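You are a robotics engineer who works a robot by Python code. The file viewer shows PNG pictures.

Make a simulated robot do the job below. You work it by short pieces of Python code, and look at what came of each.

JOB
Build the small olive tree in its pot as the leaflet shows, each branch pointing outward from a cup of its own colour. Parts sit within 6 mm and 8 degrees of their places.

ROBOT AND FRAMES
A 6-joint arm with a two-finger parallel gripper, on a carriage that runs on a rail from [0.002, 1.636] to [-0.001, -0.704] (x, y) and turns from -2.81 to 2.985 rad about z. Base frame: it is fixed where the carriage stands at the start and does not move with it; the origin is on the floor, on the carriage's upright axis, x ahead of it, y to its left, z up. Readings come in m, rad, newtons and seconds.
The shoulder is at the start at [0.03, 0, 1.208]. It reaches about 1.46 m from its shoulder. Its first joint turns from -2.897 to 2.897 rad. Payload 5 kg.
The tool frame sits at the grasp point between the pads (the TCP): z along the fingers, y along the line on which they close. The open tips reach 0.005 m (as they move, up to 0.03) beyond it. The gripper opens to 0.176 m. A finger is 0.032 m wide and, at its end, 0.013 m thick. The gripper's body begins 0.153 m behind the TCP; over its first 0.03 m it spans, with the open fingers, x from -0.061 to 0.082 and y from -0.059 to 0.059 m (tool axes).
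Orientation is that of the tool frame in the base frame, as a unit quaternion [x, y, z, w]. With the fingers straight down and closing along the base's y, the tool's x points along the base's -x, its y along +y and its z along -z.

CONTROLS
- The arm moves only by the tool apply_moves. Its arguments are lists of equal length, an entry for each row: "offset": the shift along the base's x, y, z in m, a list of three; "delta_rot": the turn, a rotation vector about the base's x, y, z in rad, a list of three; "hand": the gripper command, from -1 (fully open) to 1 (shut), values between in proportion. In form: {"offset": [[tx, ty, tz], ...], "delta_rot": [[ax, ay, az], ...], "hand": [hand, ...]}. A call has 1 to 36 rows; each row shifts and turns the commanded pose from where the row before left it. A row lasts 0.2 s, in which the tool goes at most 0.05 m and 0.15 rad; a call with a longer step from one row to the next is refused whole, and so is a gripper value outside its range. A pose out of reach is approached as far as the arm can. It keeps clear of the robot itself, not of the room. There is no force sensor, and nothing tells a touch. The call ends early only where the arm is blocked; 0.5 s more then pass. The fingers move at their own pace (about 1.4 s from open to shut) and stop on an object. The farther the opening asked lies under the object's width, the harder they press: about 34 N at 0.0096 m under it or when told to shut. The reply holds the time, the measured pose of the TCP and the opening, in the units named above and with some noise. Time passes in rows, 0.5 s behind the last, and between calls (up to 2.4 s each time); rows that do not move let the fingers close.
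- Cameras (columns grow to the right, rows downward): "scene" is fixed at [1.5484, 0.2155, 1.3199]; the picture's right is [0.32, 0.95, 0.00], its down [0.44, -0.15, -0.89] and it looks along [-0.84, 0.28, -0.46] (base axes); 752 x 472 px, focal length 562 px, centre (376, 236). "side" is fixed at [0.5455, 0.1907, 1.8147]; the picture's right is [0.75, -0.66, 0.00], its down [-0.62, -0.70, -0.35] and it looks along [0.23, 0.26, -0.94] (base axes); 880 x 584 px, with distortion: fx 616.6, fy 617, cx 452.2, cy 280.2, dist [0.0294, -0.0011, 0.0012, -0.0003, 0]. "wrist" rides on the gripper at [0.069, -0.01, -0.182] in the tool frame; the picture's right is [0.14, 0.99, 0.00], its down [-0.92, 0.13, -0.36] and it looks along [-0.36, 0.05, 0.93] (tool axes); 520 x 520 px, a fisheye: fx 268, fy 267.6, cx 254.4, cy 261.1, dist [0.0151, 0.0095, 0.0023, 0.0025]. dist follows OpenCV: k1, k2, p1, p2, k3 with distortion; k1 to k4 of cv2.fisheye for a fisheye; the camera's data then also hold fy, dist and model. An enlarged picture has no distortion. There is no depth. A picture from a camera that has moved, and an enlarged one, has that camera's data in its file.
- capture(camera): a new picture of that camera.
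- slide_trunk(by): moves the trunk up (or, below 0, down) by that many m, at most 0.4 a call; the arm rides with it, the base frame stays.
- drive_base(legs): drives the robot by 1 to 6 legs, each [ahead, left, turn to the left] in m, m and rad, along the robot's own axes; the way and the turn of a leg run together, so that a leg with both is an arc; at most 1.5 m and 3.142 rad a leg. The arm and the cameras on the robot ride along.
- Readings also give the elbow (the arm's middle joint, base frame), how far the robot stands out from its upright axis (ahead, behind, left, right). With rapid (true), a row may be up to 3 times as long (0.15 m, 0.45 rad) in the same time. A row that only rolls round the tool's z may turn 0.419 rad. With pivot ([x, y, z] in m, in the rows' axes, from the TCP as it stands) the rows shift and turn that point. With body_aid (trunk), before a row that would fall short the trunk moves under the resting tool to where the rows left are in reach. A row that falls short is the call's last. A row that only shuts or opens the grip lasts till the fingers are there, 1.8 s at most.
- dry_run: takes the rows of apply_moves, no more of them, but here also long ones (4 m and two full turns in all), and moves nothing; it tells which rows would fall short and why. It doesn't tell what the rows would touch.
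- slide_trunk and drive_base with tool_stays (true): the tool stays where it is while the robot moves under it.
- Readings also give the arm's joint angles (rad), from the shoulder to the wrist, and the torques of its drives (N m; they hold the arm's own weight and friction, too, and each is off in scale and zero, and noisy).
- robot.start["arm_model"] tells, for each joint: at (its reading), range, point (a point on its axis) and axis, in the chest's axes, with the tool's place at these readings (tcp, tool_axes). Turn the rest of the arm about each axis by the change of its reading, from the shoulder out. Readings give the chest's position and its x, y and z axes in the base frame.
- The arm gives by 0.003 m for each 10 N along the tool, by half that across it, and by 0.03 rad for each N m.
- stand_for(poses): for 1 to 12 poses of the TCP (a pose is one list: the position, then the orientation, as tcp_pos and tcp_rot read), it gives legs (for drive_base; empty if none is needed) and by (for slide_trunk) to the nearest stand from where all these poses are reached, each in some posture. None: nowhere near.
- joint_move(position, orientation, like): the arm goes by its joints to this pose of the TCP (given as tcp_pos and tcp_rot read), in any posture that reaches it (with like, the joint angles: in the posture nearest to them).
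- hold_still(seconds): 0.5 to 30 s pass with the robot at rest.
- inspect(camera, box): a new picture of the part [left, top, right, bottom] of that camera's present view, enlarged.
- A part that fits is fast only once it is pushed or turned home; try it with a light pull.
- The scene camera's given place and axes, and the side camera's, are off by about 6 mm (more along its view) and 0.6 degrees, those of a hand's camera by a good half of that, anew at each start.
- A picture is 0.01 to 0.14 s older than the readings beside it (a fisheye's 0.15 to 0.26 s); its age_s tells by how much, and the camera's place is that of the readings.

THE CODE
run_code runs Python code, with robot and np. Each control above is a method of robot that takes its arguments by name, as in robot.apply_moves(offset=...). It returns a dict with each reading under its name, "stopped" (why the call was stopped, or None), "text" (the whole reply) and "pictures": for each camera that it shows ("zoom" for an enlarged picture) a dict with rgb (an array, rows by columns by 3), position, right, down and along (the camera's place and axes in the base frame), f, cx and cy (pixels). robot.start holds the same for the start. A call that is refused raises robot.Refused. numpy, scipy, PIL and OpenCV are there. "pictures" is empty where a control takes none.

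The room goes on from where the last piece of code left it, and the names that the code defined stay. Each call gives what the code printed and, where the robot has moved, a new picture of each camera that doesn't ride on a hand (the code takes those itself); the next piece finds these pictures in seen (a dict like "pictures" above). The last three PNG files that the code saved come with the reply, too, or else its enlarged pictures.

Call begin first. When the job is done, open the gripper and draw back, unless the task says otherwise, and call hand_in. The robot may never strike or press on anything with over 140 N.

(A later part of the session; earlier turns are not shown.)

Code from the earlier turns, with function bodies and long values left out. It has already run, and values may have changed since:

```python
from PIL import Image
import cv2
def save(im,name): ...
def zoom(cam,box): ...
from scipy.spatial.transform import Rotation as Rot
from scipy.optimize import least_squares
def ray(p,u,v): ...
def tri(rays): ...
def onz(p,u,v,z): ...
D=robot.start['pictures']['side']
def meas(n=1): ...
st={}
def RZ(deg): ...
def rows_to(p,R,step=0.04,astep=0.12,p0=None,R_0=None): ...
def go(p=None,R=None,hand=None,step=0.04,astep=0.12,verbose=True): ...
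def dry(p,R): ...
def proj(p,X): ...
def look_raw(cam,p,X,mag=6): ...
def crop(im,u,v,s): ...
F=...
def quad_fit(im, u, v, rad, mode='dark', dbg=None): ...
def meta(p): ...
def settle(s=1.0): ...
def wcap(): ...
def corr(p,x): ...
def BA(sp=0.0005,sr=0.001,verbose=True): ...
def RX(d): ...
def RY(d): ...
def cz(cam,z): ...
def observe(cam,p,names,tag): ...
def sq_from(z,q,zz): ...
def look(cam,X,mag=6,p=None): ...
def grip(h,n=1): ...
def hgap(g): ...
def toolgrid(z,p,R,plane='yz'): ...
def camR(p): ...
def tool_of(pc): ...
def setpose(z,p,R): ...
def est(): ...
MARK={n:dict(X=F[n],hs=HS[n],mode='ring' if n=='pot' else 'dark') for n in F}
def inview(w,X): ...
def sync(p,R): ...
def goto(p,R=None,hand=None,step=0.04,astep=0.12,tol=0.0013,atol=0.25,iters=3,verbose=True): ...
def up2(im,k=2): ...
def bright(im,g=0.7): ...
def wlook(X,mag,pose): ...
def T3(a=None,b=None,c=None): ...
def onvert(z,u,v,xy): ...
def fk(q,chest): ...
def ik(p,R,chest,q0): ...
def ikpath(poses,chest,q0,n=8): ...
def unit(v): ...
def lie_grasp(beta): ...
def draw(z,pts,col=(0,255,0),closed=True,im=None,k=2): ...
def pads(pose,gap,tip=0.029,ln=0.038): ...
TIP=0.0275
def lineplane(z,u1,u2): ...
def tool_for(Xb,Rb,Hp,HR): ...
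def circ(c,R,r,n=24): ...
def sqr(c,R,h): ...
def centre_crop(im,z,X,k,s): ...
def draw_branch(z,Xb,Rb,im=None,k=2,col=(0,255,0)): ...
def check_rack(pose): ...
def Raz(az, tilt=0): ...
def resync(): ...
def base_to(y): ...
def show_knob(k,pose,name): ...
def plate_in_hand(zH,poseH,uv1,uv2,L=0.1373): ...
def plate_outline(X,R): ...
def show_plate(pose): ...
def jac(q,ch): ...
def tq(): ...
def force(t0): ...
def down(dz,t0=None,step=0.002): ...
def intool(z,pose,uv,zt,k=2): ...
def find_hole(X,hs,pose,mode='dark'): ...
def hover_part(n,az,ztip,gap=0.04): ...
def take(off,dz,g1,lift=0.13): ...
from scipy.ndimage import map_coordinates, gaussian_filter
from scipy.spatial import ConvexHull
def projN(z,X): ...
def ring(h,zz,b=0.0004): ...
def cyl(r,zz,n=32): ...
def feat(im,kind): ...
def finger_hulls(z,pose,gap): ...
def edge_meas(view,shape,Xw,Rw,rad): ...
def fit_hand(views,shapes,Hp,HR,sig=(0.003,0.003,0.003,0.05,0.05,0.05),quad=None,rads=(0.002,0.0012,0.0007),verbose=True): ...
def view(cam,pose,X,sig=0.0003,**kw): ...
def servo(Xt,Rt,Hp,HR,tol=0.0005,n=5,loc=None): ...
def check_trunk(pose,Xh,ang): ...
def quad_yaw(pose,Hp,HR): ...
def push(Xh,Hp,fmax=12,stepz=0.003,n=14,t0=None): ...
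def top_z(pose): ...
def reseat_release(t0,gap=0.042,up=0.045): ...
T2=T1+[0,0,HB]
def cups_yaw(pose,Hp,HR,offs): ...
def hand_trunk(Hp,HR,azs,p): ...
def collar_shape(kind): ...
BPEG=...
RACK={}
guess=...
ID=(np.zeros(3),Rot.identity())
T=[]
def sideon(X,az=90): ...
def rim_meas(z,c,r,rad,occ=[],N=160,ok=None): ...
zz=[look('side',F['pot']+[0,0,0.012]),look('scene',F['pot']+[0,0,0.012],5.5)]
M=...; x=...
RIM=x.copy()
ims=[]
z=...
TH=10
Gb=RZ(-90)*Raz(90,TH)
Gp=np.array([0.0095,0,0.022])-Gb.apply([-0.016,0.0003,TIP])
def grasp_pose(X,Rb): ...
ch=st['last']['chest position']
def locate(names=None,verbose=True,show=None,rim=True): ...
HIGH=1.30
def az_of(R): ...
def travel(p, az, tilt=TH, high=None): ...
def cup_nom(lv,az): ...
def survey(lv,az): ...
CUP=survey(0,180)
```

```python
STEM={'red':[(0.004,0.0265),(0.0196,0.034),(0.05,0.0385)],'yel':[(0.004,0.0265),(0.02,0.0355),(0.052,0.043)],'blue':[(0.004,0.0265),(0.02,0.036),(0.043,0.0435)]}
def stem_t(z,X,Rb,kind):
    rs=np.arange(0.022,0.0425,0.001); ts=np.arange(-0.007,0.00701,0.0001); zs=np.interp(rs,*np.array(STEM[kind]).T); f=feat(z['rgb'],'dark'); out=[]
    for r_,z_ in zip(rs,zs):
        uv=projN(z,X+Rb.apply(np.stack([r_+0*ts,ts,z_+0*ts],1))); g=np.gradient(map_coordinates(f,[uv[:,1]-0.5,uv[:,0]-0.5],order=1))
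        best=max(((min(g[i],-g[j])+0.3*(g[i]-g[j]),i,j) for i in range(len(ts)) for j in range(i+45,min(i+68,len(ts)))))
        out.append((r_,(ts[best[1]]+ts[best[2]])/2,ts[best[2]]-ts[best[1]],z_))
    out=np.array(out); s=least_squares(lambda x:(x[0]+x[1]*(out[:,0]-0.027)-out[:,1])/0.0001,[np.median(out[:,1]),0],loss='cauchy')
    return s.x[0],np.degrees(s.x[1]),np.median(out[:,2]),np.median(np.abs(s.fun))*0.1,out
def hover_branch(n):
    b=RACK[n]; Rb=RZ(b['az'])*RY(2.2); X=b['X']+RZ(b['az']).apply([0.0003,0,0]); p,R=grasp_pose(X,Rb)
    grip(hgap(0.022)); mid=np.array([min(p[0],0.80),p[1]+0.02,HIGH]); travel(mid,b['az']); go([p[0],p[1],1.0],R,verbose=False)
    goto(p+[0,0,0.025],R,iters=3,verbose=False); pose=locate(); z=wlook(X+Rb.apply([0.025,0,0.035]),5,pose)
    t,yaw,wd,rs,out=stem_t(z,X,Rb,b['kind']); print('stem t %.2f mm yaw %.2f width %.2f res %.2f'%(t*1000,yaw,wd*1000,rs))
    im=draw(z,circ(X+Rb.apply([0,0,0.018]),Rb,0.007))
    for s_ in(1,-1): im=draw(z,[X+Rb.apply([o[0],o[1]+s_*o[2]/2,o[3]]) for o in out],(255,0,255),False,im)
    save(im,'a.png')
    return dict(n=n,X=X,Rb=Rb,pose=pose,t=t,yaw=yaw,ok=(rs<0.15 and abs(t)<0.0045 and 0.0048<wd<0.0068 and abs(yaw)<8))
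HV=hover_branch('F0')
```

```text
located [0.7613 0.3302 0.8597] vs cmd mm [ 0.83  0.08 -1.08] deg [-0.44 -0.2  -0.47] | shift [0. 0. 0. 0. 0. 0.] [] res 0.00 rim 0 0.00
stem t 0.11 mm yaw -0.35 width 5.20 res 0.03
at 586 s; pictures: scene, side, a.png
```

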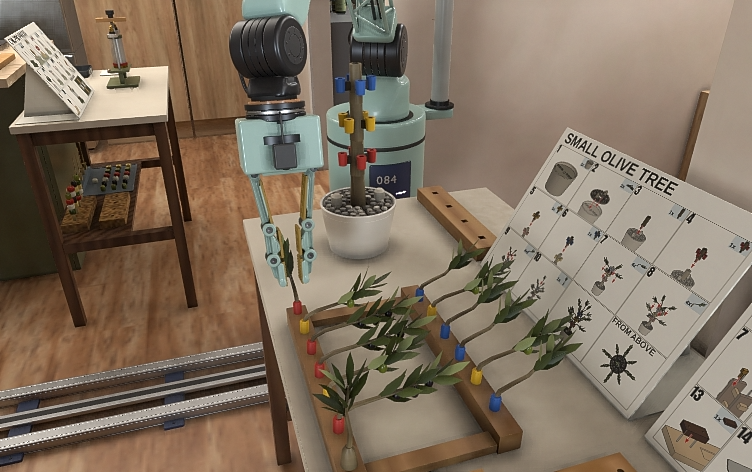

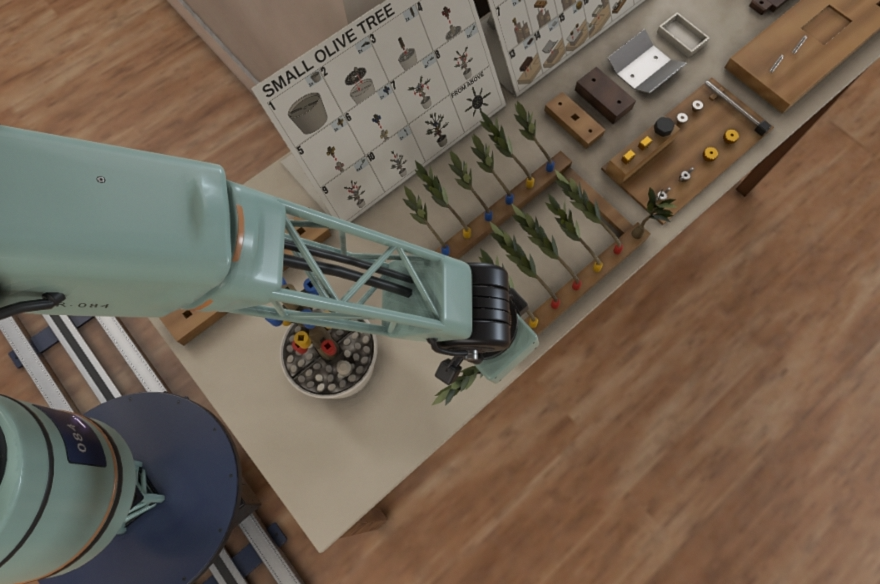

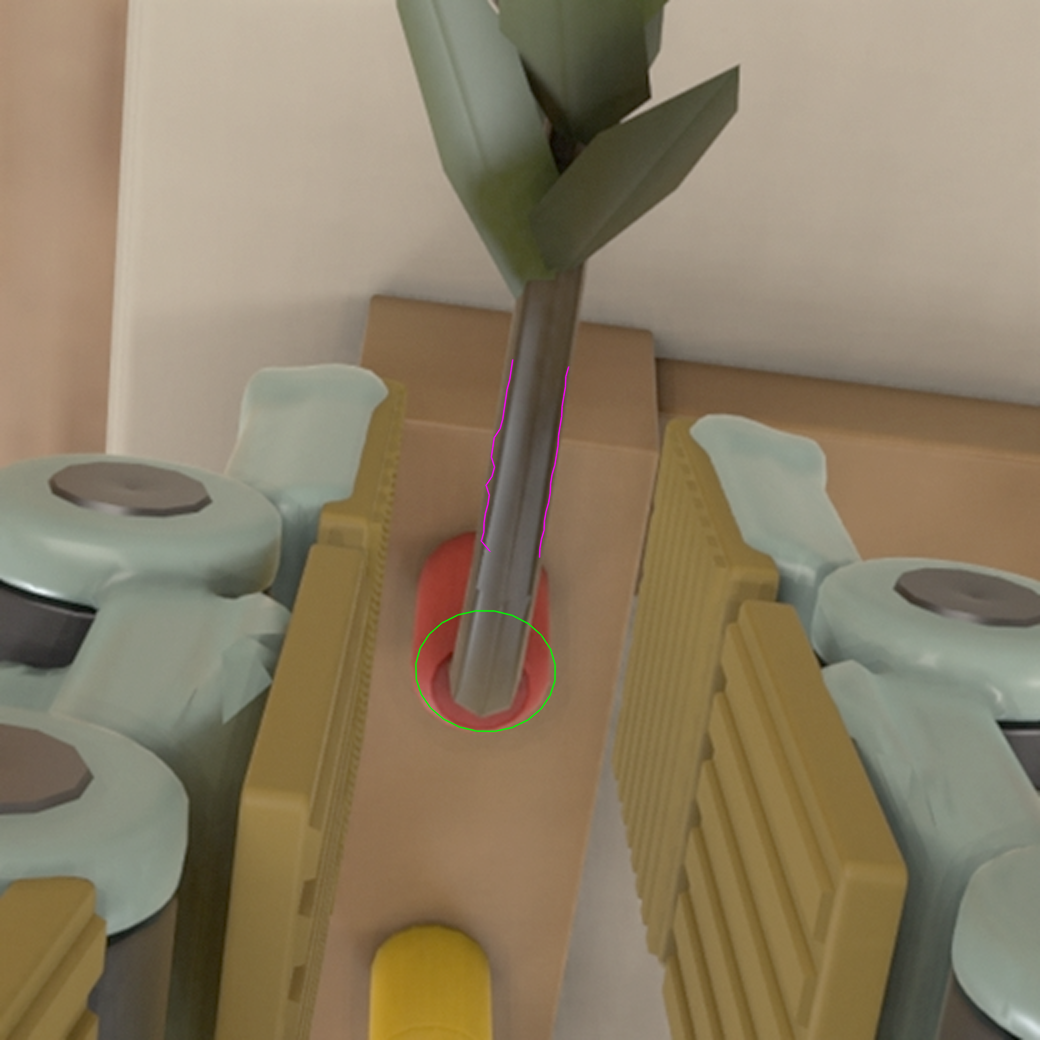

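```python
def collar_wrist(HV):
    b=RACK[HV['n']]; z=wlook(HV['X']+[0,0,0.01],6,HV['pose']); sh=collar_shape(b['kind']); sh['fingers']=False; sh['use']=lambda P:abs(P[1])>0.0042 or P[0]<-0.003
    X,Rb,tiles,pl=fit_hand([dict(cam='wrist',z=z,pose=ID,gap=0,sig=1e-6,focus=[0,0,0.01])],[sh],HV['X'],HV['Rb'],sig=(0.002,0.002,0.0003,0.01,0.005,0.0001),rads=(0.003,0.0015,0.0007),verbose=False)
    print('collar off mm',HV['Rb'].inv().apply(X-HV['X'])*1000); return X
def take_branch(HV):
    X=collar_wrist(HV); d=HV['Rb'].inv().apply(X-HV['X']); assert np.abs(d).max()<0.004
    d[1]=0.5*(d[1]+HV['t']) if HV['ok'] else d[1]; d[2]=0
    p,R=grasp_pose(HV['X']+HV['Rb'].apply(d),HV['Rb']); sync(*HV['pose'])
    go(p+[0,0,0.012],R,step=0.008,verbose=False); go(p,R,step=0.004,verbose=False); settle(0.7); t0=tq()
    grip(hgap(0.010)); grip(1); r=settle(0.7); pe,Re,w=est(); print('gap',r['finger_gap'],'F',force(t0),'err',(pe-p)*1000)
    assert 0.004<r['finger_gap']<0.009
    for i in range(3):
        go(st['p']+HV['Rb'].apply([0,0,0.009]),step=0.003,verbose=False); settle(0.5); f=force(t0); print('  pull F',f); assert abs(f[2])<8
    go(st['p']+[0,0,0.04],step=0.015,verbose=False); go([st['p'][0],st['p'][1],1.06],step=0.03,verbose=False)
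    return -Gb.inv().apply(Gp),Gb.inv()
STN=np.array([0.80,0.56,1.02])
def hand_branch(kind,Hp,HR):
    p,R=grasp_pose(STN,RZ(90)); go(p,R,step=0.03,verbose=False); settle(1.2); pose=locate(); X=pose[0]+pose[1].apply(Hp)
    vs=[view(c,pose,X,sig=0.00015,focus=[0,0,0]) for c in('scene','side')]
    pg=dict(BPEG); pg['cams']=('scene','side'); pg['occ']=[collar_shape(kind)['V']]
    Hp,HR,tiles,pl=fit_hand(vs,[collar_shape(kind),pg],Hp,HR,sig=(0.002,0.001,0.002,0.03,0.03,0.003),rads=(0.003,0.0015,0.0007,0.0005))
    print(' view gap',np.round((pl[0][0]-pl[1][0])*1000,2),'gap',st['last']['finger_gap']); return Hp,HR,tiles,pose
Hp,HR=take_branch(HV)
go([0.80,0.40,1.08],Raz(135,TH))
Hp,HR,tiles,pose=hand_branch('red',Hp,HR); save(np.hstack(tiles),'a.png')
```

```text
collar off mm [-0.4478  0.5792 -0.6353]
gap 0.0064 F [-0.1 -0.6  0.1] err [0.9849 1.7209 1.4095]
  pull F [0.2 0.1 0.3]
  pull F [0.  0.  0.1]
  pull F [-0.5 -0.   0.6]
at [0.8006, 0.4, 1.0817] err mm [0.6 0.  1.7] rot err deg [0.04 0.05 0.26] gap 0.0064 q [0.367, 0.501, 0.0, 1.6, -0.087, 0.881, 0.466]
 located [0.7984 0.5899 1.0665] vs cmd mm [-1.25 -0.12  0.24] deg [ 0.27 -0.11  0.32] | shift [-1.5  0.2 -0.2 -0.6  2.1 -0.5] ['b3'] res 0.29 rim 120 0.21
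fit d mm [-0.46  0.53 -0.75] deg [1.35 0.17 0.14] sd [0.13 0.14 0.16] [0.11 0.08 0.17] view shifts [[-0.1, -0.2, -0.1], [0.1, 0.2, 0.1]] n [142, 99] med res mm 0.108
 view gap [-0.2  -0.35 -0.17] gap 0.0064
at 602 s; pictures: scene, side, a.png
```

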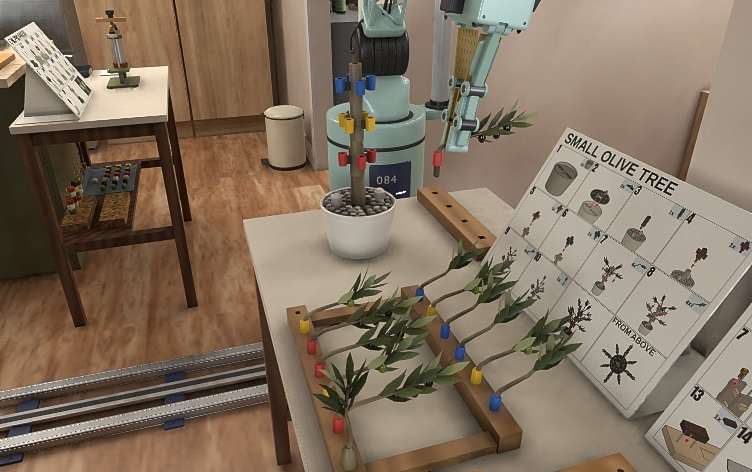

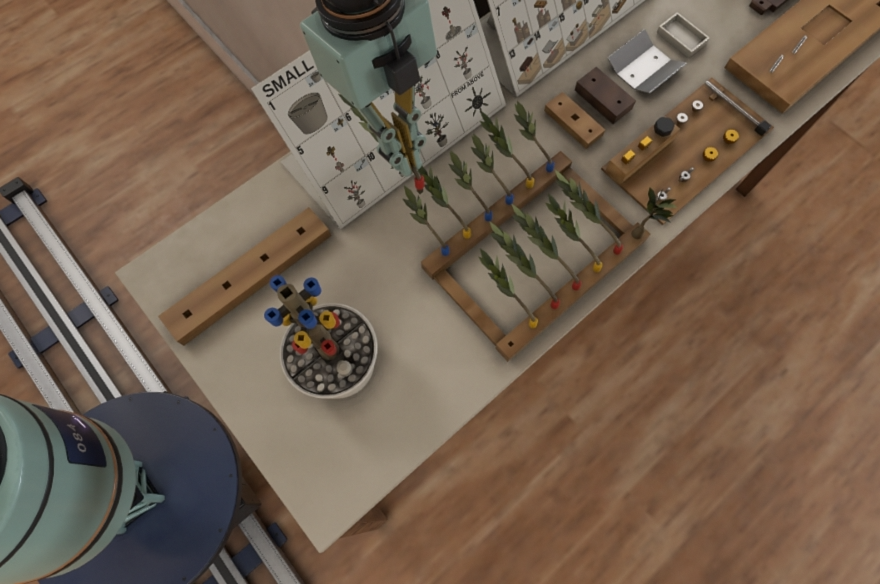

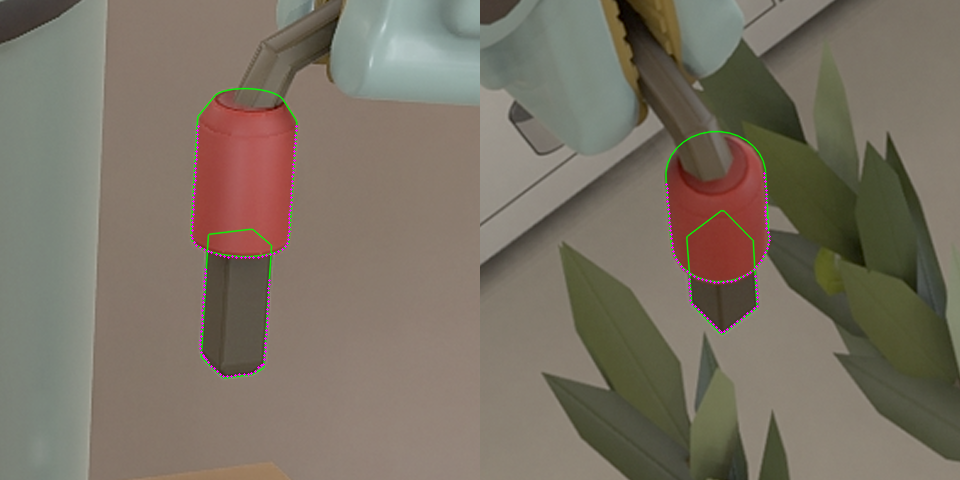

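```python
def inview(w,X):
    u,v=proj(w,X); return 14<u<506 and 14<v<506 and np.hypot(u-254,v-261)<250 and v<335+0.12*u
MARK['F0']=dict(X=F['rack'],hs=0.00393,mode='dark')
Hp0,HR0b=Hp,HR
Hp,HR,tiles,pose=hand_branch('red',Hp,HR)
def approach(CUP,az,Hp,HR,kind):
    Xc,ang=CUP; Rt=RZ(ang); p,R=tool_for(Xc+[0,0,0.0235],Rt,Hp,HR); out=Rt.apply([0.035,0,0])
    go([0.79,0.50,HIGH],verbose=False); travel(p+out,ang); go(p+out+[0,0,0.006],R,step=0.03,verbose=False)
    goto(p+out*0.4+[0,0,0.005],R,iters=2,verbose=False,step=0.01)
    pose=servo(Xc+[0,0,0.0235],Rt,Hp,HR,tol=0.00045,n=6); print(st['loc'])
    return pose,check_cup(pose,CUP,Hp,HR,kind)
def check_cup(pose,CUP,Hp,HR,kind):
    Xc,ang=CUP; X=pose[0]+pose[1].apply(Hp); tiles=[]
    for c in('scene','side'):
        z=look(c,X); k=9000/(z['f']/((X-z['position'])@z['along'])); im=up2(bright(z['rgb']),k); k=im.shape[1]/z['rgb'].shape[1]
        for sh in (collar_shape(kind),BPEG):
            W_=X+(pose[1]*HR).apply(sh['V']); im=draw(z,W_[ConvexHull(projN(z,W_)).vertices],im=im,k=k)
        im=draw(z,sqr(Xc,RZ(ang),0.00383),(0,255,255),im=im,k=k); im=draw(z,circ(Xc,RZ(ang),0.009),(0,255,255),im=im,k=k)
        tiles.append(centre_crop(im,z,X-[0,0,0.003],k,300))
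    save(np.hstack(tiles),'b.png')
pose,_=approach(CUP,180,Hp,HR,'red')
```

```text
located [0.7985 0.5898 1.0665] vs cmd mm [-1.24 -0.24  0.24] deg [ 0.29 -0.1   0.32] | shift [-1.5  0.1 -0.2 -0.3  2.3 -0.5] ['b1', 'b2', 'b3'] res 0.31 rim 113 0.18
fit d mm [0.1  0.01 0.  ] deg [0.02 0.01 0.14] sd [0.13 0.14 0.16] [0.11 0.08 0.17] view shifts [[-0.1, -0.2, -0.1], [0.1, 0.2, 0.1]] n [142, 99] med res mm 0.106
 view gap [-0.21 -0.33 -0.17] gap 0.0064
  servo err mm [-0.75 -0.77  0.68] deg [-0.12  0.04 -0.23]
  servo err mm [0.61 0.22 0.67] deg [-0.15  0.06  0.28]
  servo err mm [-0.4   0.44  0.5 ] deg [-0.12  0.04  0.27]
{'n': ['b1', 'b2', 'b3', 'b0', 'F0'], 'nrim': 79, 'mres': 0.3801778866572115, 'rimres': 0.03953545288657486}
at 619 s; pictures: scene, side, b.png
```

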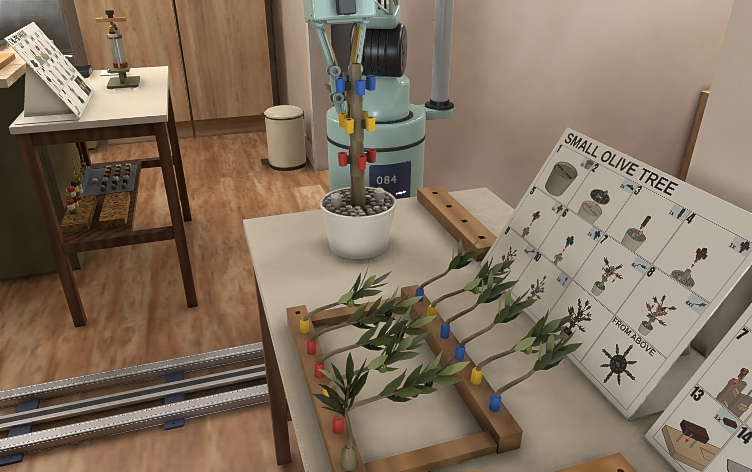

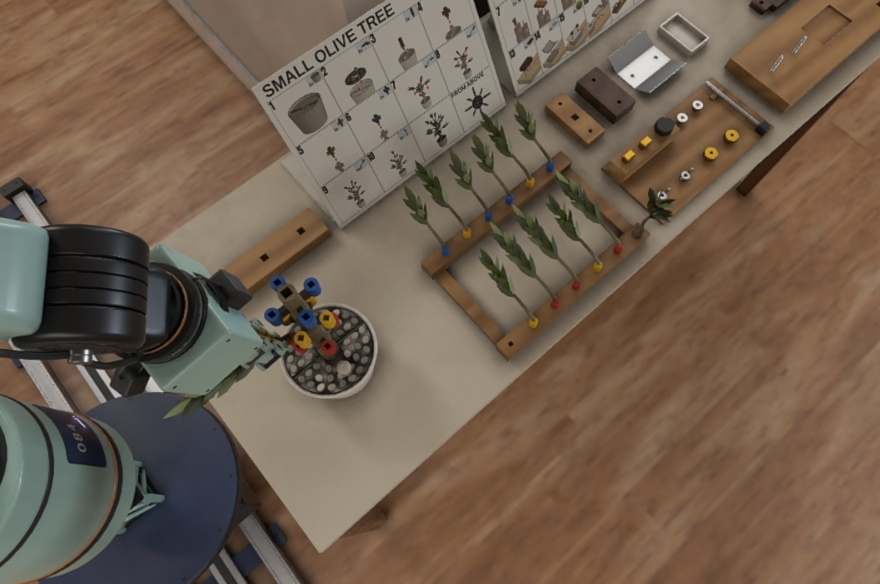

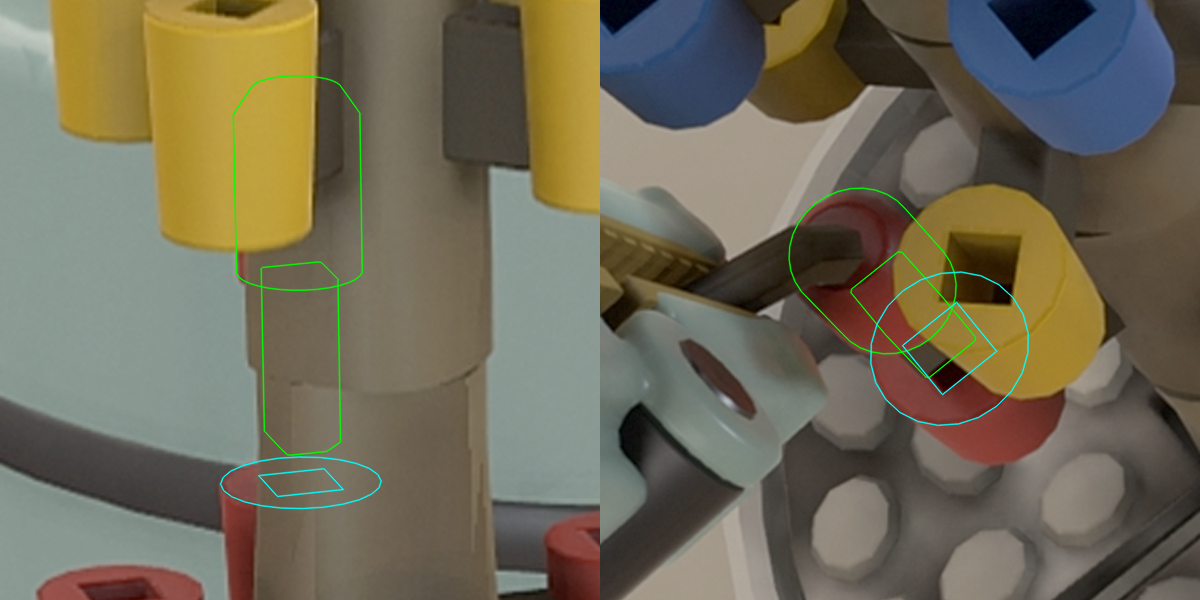

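```python
def insert(CUP,Hp,pose,fmax=3.0):
    Xc=CUP[0]; e=pose[0]+pose[1].apply(Hp)-Xc; z0=e[2]; zc=st['p'][2]
    go(st['p']-0.5*np.array([e[0],e[1],0]),verbose=False); settle(0.6); t0=tq(); log=[]
    for i in range(14):
        rem=z0-(zc-st['p'][2]); stp=0.0025 if rem>0.003 else 0.0012
        go(st['p']+[0,0,-stp],step=0.00125,verbose=False); settle(0.5); f=force(t0); rem-=stp; log.append('%.1f:%s'%(rem*1000,f.tolist()))
        if f[2]>fmax or np.hypot(*f[:2])>4 or rem<-0.004: break
        if np.linalg.norm(f)<1.0: t0=0.7*t0+0.3*tq()
    print(' '.join(log)); pose=locate(verbose=False); e=pose[0]+pose[1].apply(Hp)-Xc; print('seat off mm',e*1000)
    return pose,e,t0
pose,e,t0=insert(CUP,Hp,pose); check_cup(pose,CUP,Hp,HR,'red')
```

```text
21.5:[-0.2, -0.2, -0.1] 19.0:[0.5, -0.0, -0.8] 16.5:[-0.1, -0.1, 0.4] 14.0:[0.6, -0.2, -0.6] 11.5:[0.6, 0.0, -0.5] 9.0:[-0.4, -0.1, 0.8] 6.5:[0.5, 0.3, -1.0] 4.0:[0.7, 0.0, -1.3] 1.5:[-0.0, 0.1, 0.2] 0.3:[0.2, 0.1, -0.3] -0.9:[0.1, 0.0, -0.4] -2.1:[-0.7, -0.4, 2.4] -3.3:[-0.9, -0.1, 4.6]
seat off mm [0.1949 0.4134 0.1207]
at 635 s; pictures: scene, side, b.png
```

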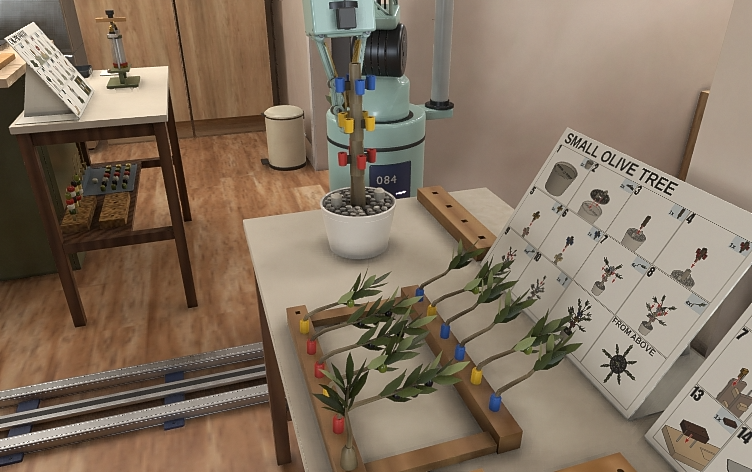

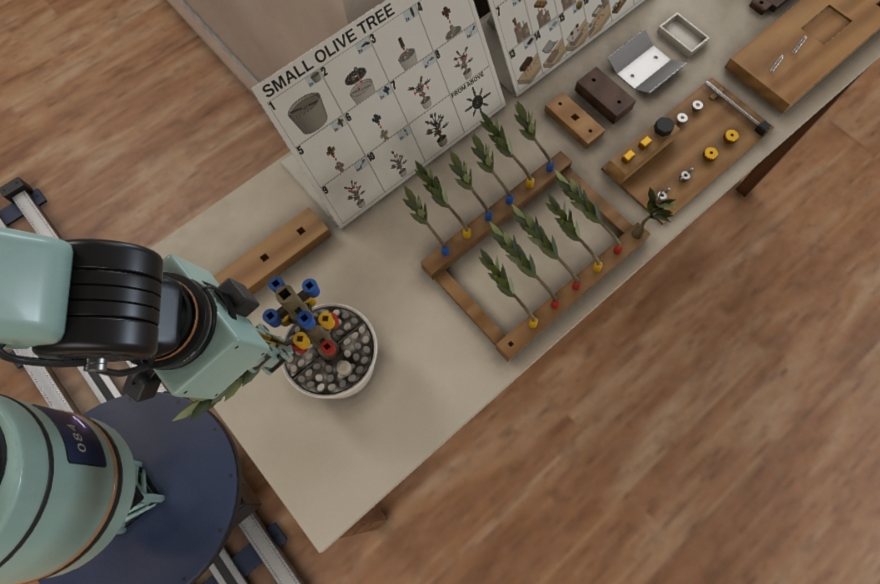

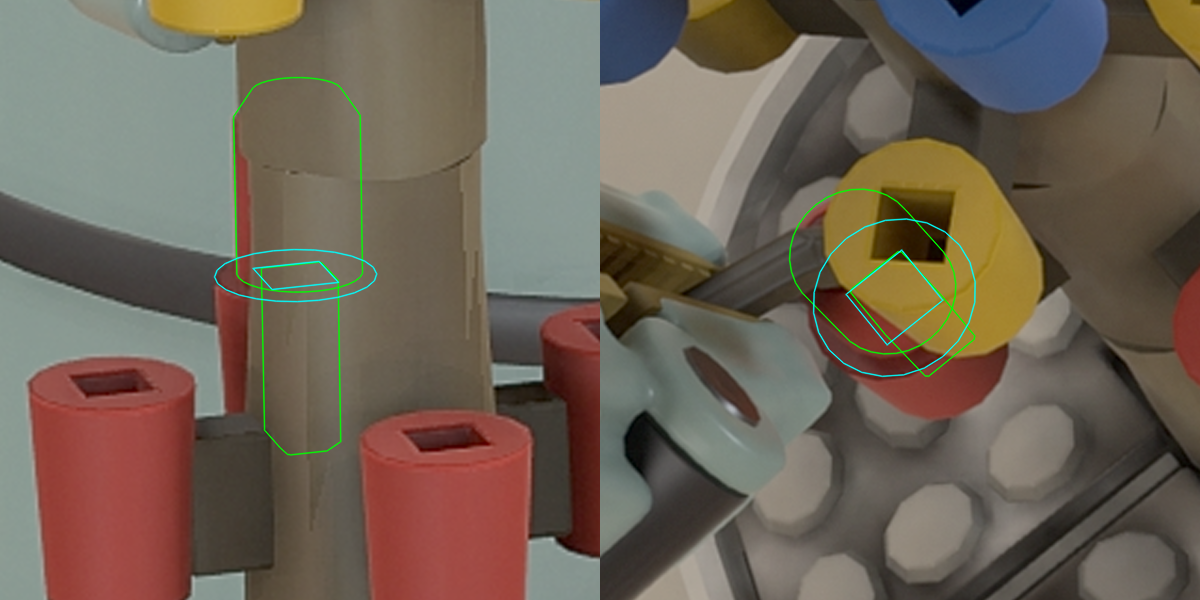

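```python
def release(t0,ang):
    go(st['p']+[0,0,0.0015],verbose=False); settle(0.5); f1=force(t0); grip(hgap(0.018)); settle(0.5); f2=force(t0)
    go(st['p']+st['R'].apply([0,0,-0.035]),step=0.007,verbose=False); settle(0.3); print('release F',f1,f2,force(t0))
    go(st['p']+RZ(ang).apply([0.02,0,0.03]),step=0.02,verbose=False); go([st['p'][0],st['p'][1],HIGH],verbose=False)
def tree_top():
    X=np.array([0.554,0.5026,1.1308]); z=look('side',X); u,v=proj(z,X); o=quad_fit(z['rgb'],u,v,0.00575*z['f']/((X-z['position'])@z['along']))
    if o is None or o['res']>0.35: print('top hole not seen'); return
    c,L,a=sq_from(z,o['q'],X[2]); print('tree top off mm',np.round((c-X[:2])*1000,2),'ang %.2f'%a)
release(t0,180); tree_top()
z=look('side',[0.48,0.5,1.0],4); save(bright(z['rgb']),'b.png')
CUP=survey(0,0)
```

```text
Traceback (most recent call last):
  File "code70", line 9, in <module>
    release(t0,180); tree_top()
    ~~~~~~~^^^^^^^^
  File "code70", line 3, in release
    go(st['p']+st['R'].apply([0,0,-0.035]),step=0.007,verbose=False); settle(0.3); print('release F',f1,f2,force(t0))
                                                                      ~~~~~~^^^^^
  File "code9", line 70, in settle
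    st['last']=robot.hold_still(seconds=s); return st['last']
               ~~~~~~~~~~~~~~~~^^^^^^^^^^^
Refused: 0.3 is not a number from 0.5 to 30
at 638 s; pictures: scene, side
```

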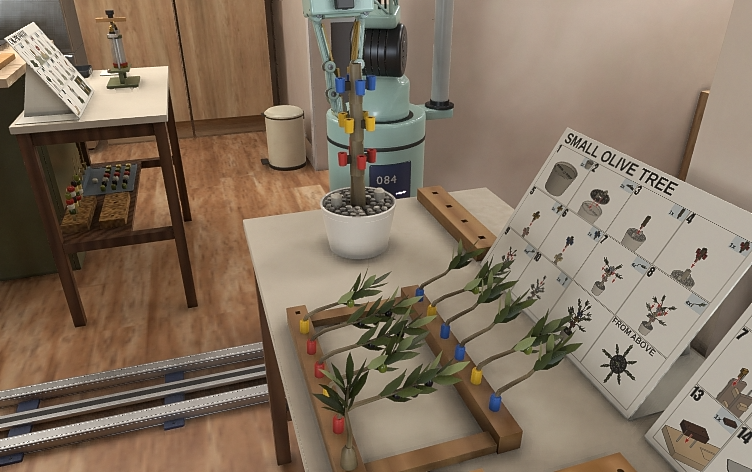

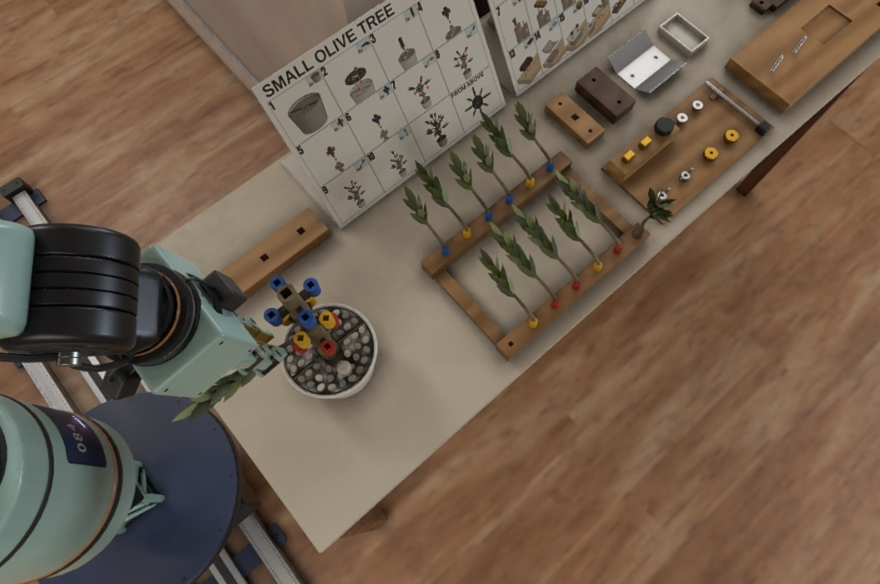

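```python
def release(t0,ang):
    go(st['p']+[0,0,0.0015],verbose=False); settle(0.5); f1=force(t0); grip(hgap(0.018)); settle(0.5); f2=force(t0)
    go(st['p']+st['R'].apply([0,0,-0.035]),step=0.007,verbose=False); print('release F',f1,f2)
    go(st['p']+RZ(ang).apply([0.02,0,0.03]),step=0.02,verbose=False); go([st['p'][0],st['p'][1],HIGH],verbose=False)
def tree_top():
    X=np.array([0.554,0.5026,1.1308]); z=look('side',X); u,v=proj(z,X); o=quad_fit(z['rgb'],u,v,0.00575*z['f']/((X-z['position'])@z['along']))
    if o is None or o['res']>0.35: print('top hole not seen'); return
    c,L,a=sq_from(z,o['q'],X[2]); print('tree top off mm',np.round((c-X[:2])*1000,2),'ang %.2f'%a)
go(st['p']+RZ(180).apply([0.02,0,0.03]),step=0.02,verbose=False); go([st['p'][0],st['p'][1],HIGH],verbose=False); tree_top()
z=look('side',[0.48,0.5,1.0],4); save(bright(z['rgb']),'b.png')
CUP=survey(0,0)
```

```text
tree top off mm [ 0.2  -0.68] ang 0.15
 located [0.6247 0.504  1.0391] vs cmd mm [-0.33  0.68  1.01] deg [-0.03  0.03 -0.04] | shift [-2.1  0.1  0.5  0.7  0.9  0.9] ['b1', 'b2', 'b3', 'b0', 'F0'] res 0.12 rim 77 0.04
cup 0 0 off nominal mm [-0.4263  0.0624  0.    ] L 7.61 ang -0.26 res 0.17
at 655 s; pictures: scene, side, b.png, c.png, a.png
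```

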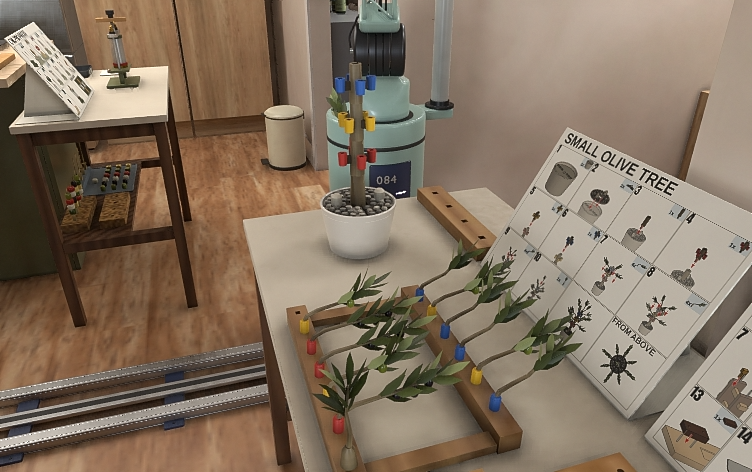

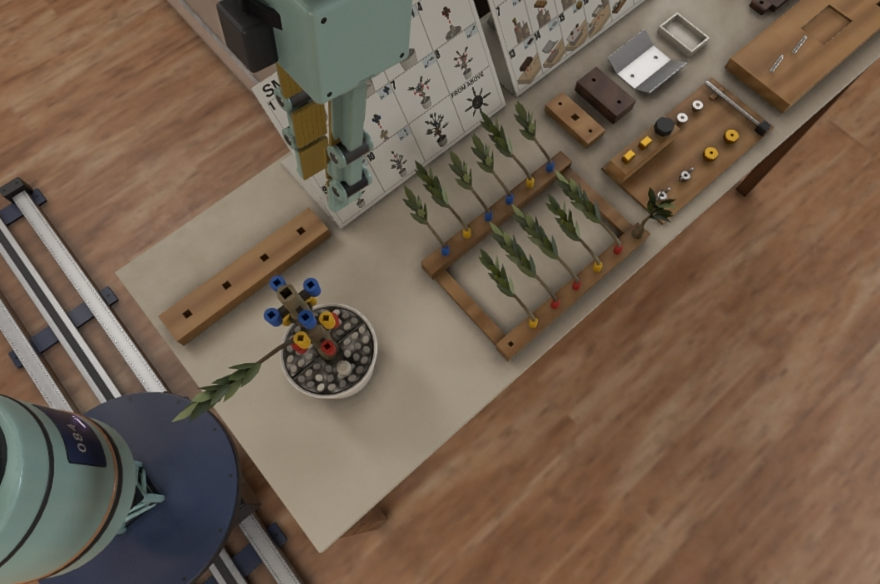

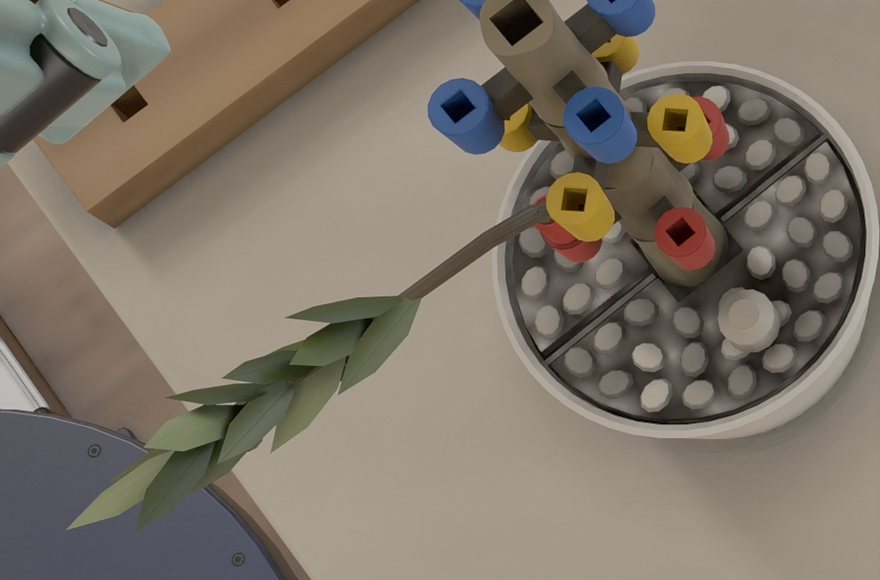

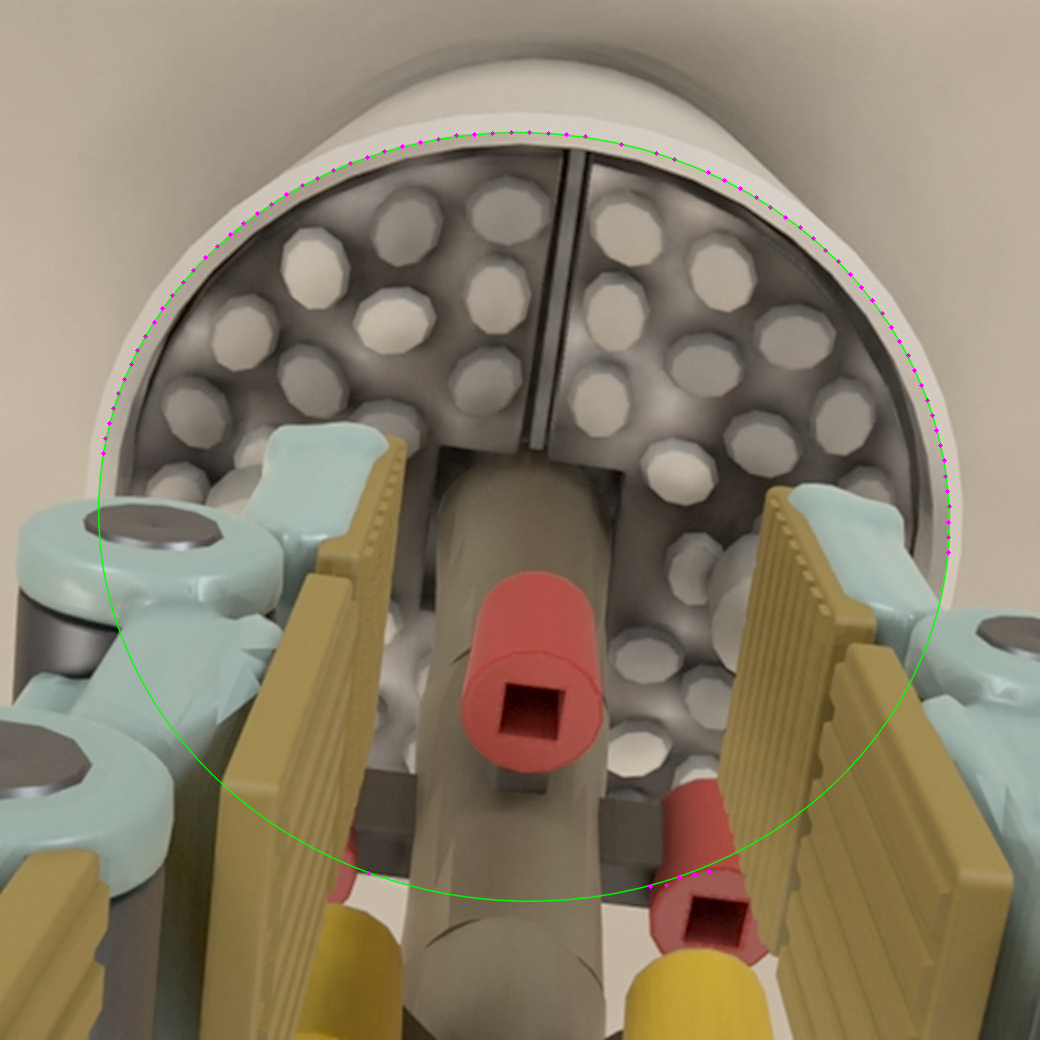

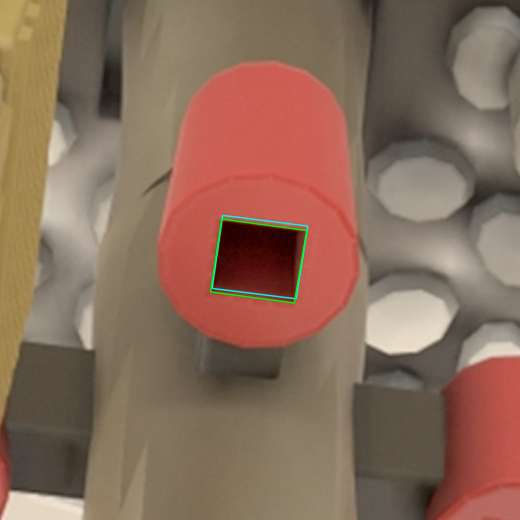

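```python
HV=hover_branch('F2'); import shutil; shutil.copy('a.png','hov.png')
Hp,HR=take_branch(HV)
Hp,HR,tiles,pose=hand_branch('red',Hp,HR); save(np.hstack(tiles+[cv2.resize(np.array(Image.open('hov.png')),(480,480),interpolation=cv2.INTER_AREA)]),'a.png')
pose,_=approach(CUP,0,Hp,HR,'red')
```

```text
located [0.8962 0.3623 0.8619] vs cmd mm [-0.19 -0.24  1.1 ] deg [ 0.05  0.29 -0.28] | shift [-0.8 -0.7  0.7 -0.2  0.4  0.1] ['F0'] res 0.05 rim 0 0.00
stem t 0.35 mm yaw -0.33 width 4.70 res 0.02
collar off mm [-0.5695 -0.0468 -0.4613]
gap 0.0064 F [-0.1 -0.  -0.2] err [ 0.6904  1.0039 -0.8296]
  pull F [-0.5  0.3  0.2]
  pull F [-0.5  0.2  0.5]
  pull F [-0.1  0.1  0.2]
 located [0.8012 0.5899 1.0651] vs cmd mm [ 1.46 -0.15 -1.19] deg [0.1  0.06 0.24] | shift [-1.4  0.2 -0.4  0.1  2.1 -0.6] ['b1', 'b2', 'b3'] res 0.42 rim 123 0.15
fit d mm [-0.93 -0.12 -0.28] deg [ 0.36 -0.01  0.12] sd [0.13 0.14 0.16] [0.11 0.08 0.17] view shifts [[-0.1, -0.1, -0.1], [0.1, 0.1, 0.1]] n [142, 99] med res mm 0.108
 view gap [-0.19 -0.26 -0.13] gap 0.0064
  servo err mm [-1.32  0.19  0.39] deg [ 0.14 -0.52 -0.02]
  servo err mm [-0.94 -0.32  0.67] deg [-0.18  0.09 -0.01]
  servo err mm [0.4  0.27 0.63] deg [-0.17  0.12 -0.01]
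{'n': ['b1', 'b2', 'b3', 'b0', 'F0'], 'nrim': 80, 'mres': 0.3621897581762984, 'rimres': 0.0377219000166259}
at 697 s; pictures: scene, side, hov.png, a.png, b.png
```

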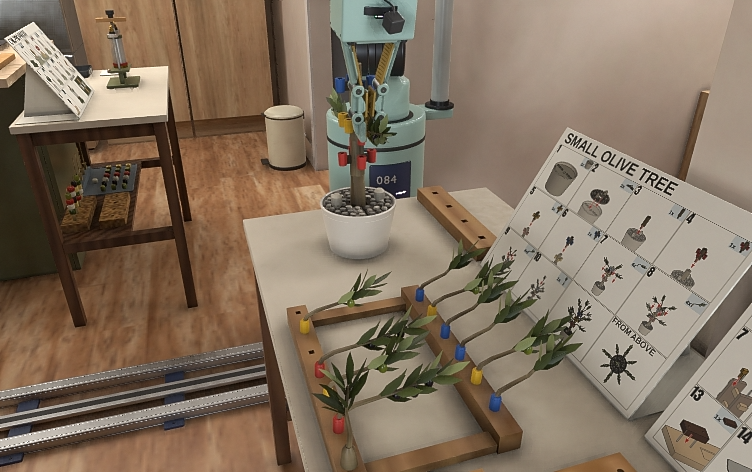

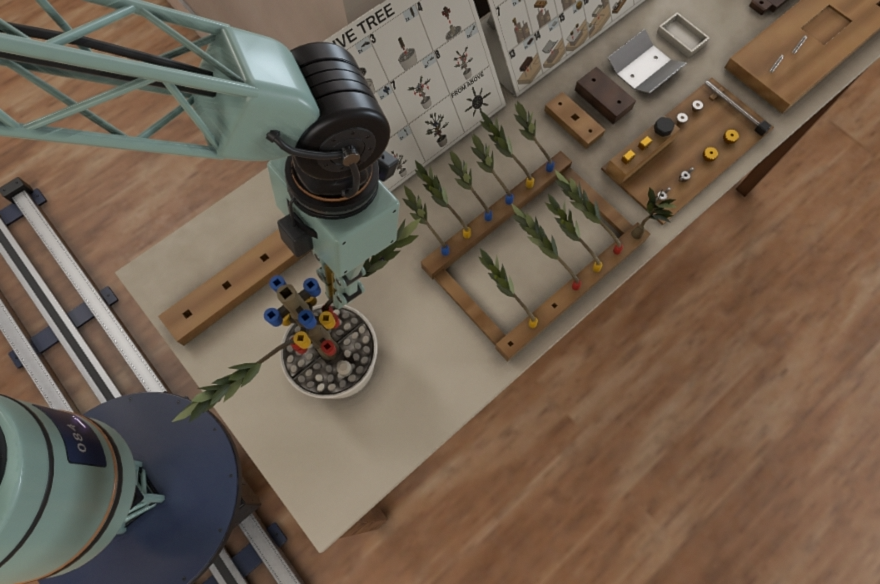

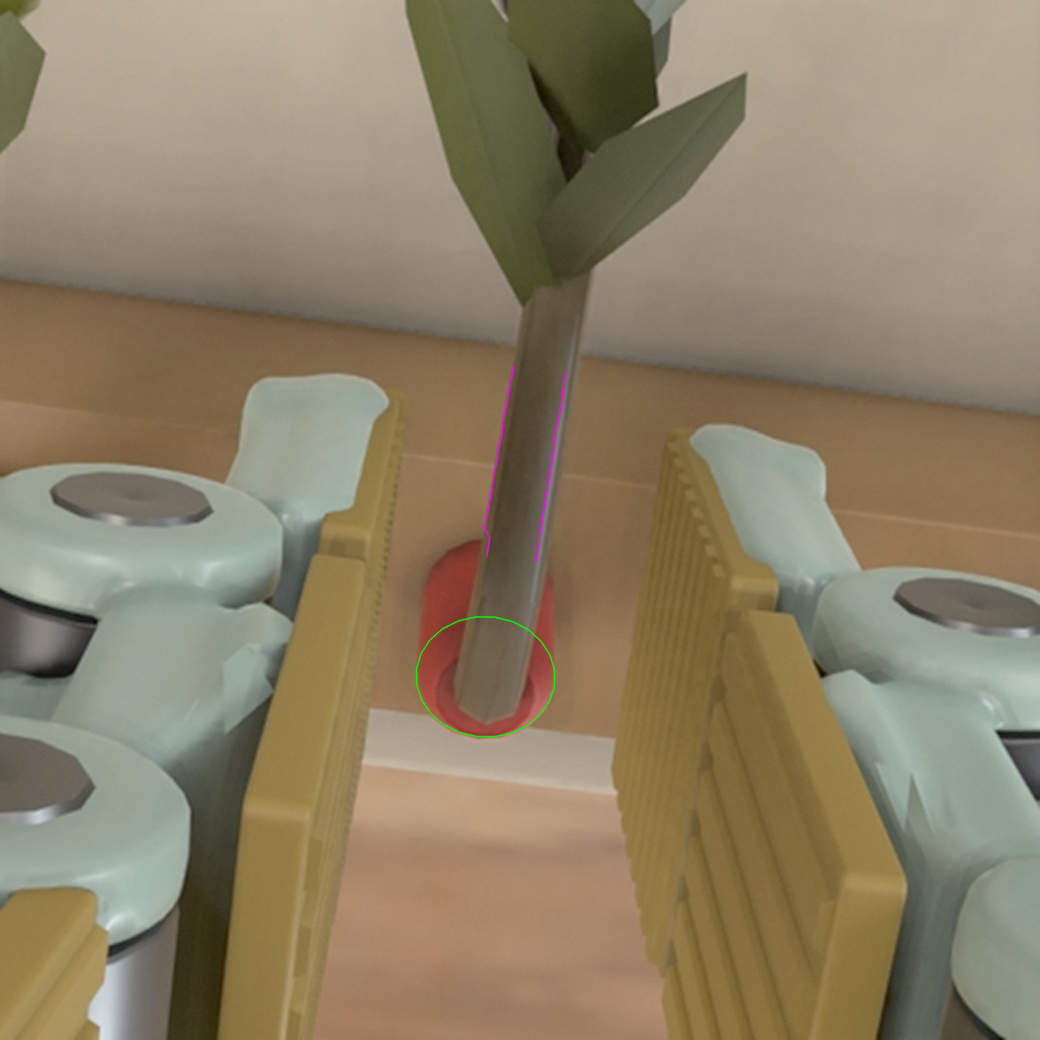

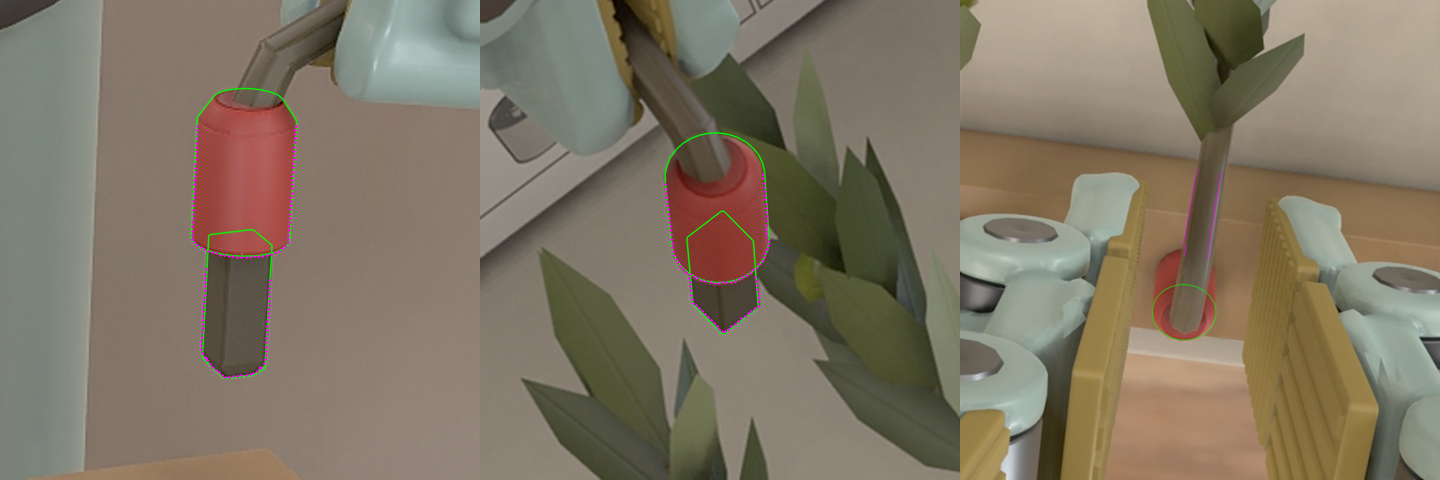

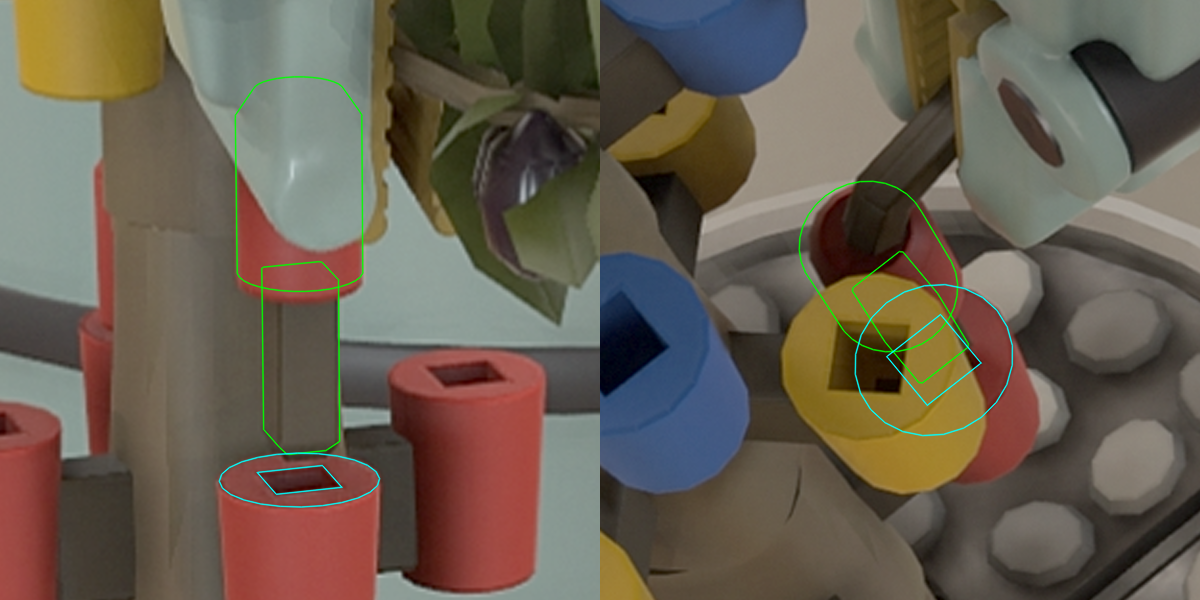

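```python
def finish(CUP,Hp,HR,pose,kind):
    pose,e,t0=insert(CUP,Hp,pose,fmax=2.2); check_cup(pose,CUP,Hp,HR,kind)
    assert -0.002<e[2]<0.002, 'not seated'
    release(t0,CUP[1]); settle(0.5); tree_top()
def add_mark(n):
    X=RACK[n]['X']*[1,1,0]+[0,0,0.7904]; z=look('side',X); u,v=proj(z,X); o=quad_fit(z['rgb'],u,v,0.004*z['f']/((X-z['position'])@z['along']))
    if o is None or o['res']>0.3: print('hole',n,'not seen'); return
    c,L,a=sq_from(z,o['q'],X[2]); print('hole',n,np.round((c-X[:2])*1000,2),round(L*1000,2))
finish(CUP,Hp,HR,pose,'red'); add_mark('F2'); add_mark('F0')
CUP=survey(0,90)
import os; os.remove('c.png')
```

```text
21.6:[0.1, 0.0, 0.1] 19.1:[-0.0, 0.2, 0.2] 16.6:[0.0, -0.0, 0.3] 14.1:[0.2, 0.1, -0.4] 11.6:[-0.0, 0.0, 0.3] 9.1:[-0.2, 0.1, 0.0] 6.6:[0.3, -0.1, 0.0] 4.1:[-0.2, 0.0, 0.1] 1.6:[-0.1, 0.0, -0.2] 0.4:[0.0, -0.0, -0.2] -0.8:[0.3, -0.4, 1.1] -2.0:[1.0, 0.1, 4.6]
seat off mm [ 0.3835 -0.4448  0.2392]
release F [-0.2 -0.1  0.7] [ 0.1 -0.1  0. ]
tree top off mm [ 0.49 -0.83] ang -0.50
hole F2 [-0.61  0.11] 7.9
hole F0 [-0.35  0.56] 7.91
 located [0.5524 0.5736 1.0388] vs cmd mm [-0.82 -0.02  0.7 ] deg [-0.07  0.17  0.05] | shift [-0.8  0.3  0.1  0.8  0.4 -0.4] ['b1', 'b2', 'b3', 'b0'] res 0.19 rim 77 0.04
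cup 0 90 off nominal mm [0.1201 0.0914 0.    ] L 7.63 ang 89.47 res 0.10
at 730 s; pictures: scene, side, b.png, a.png
```

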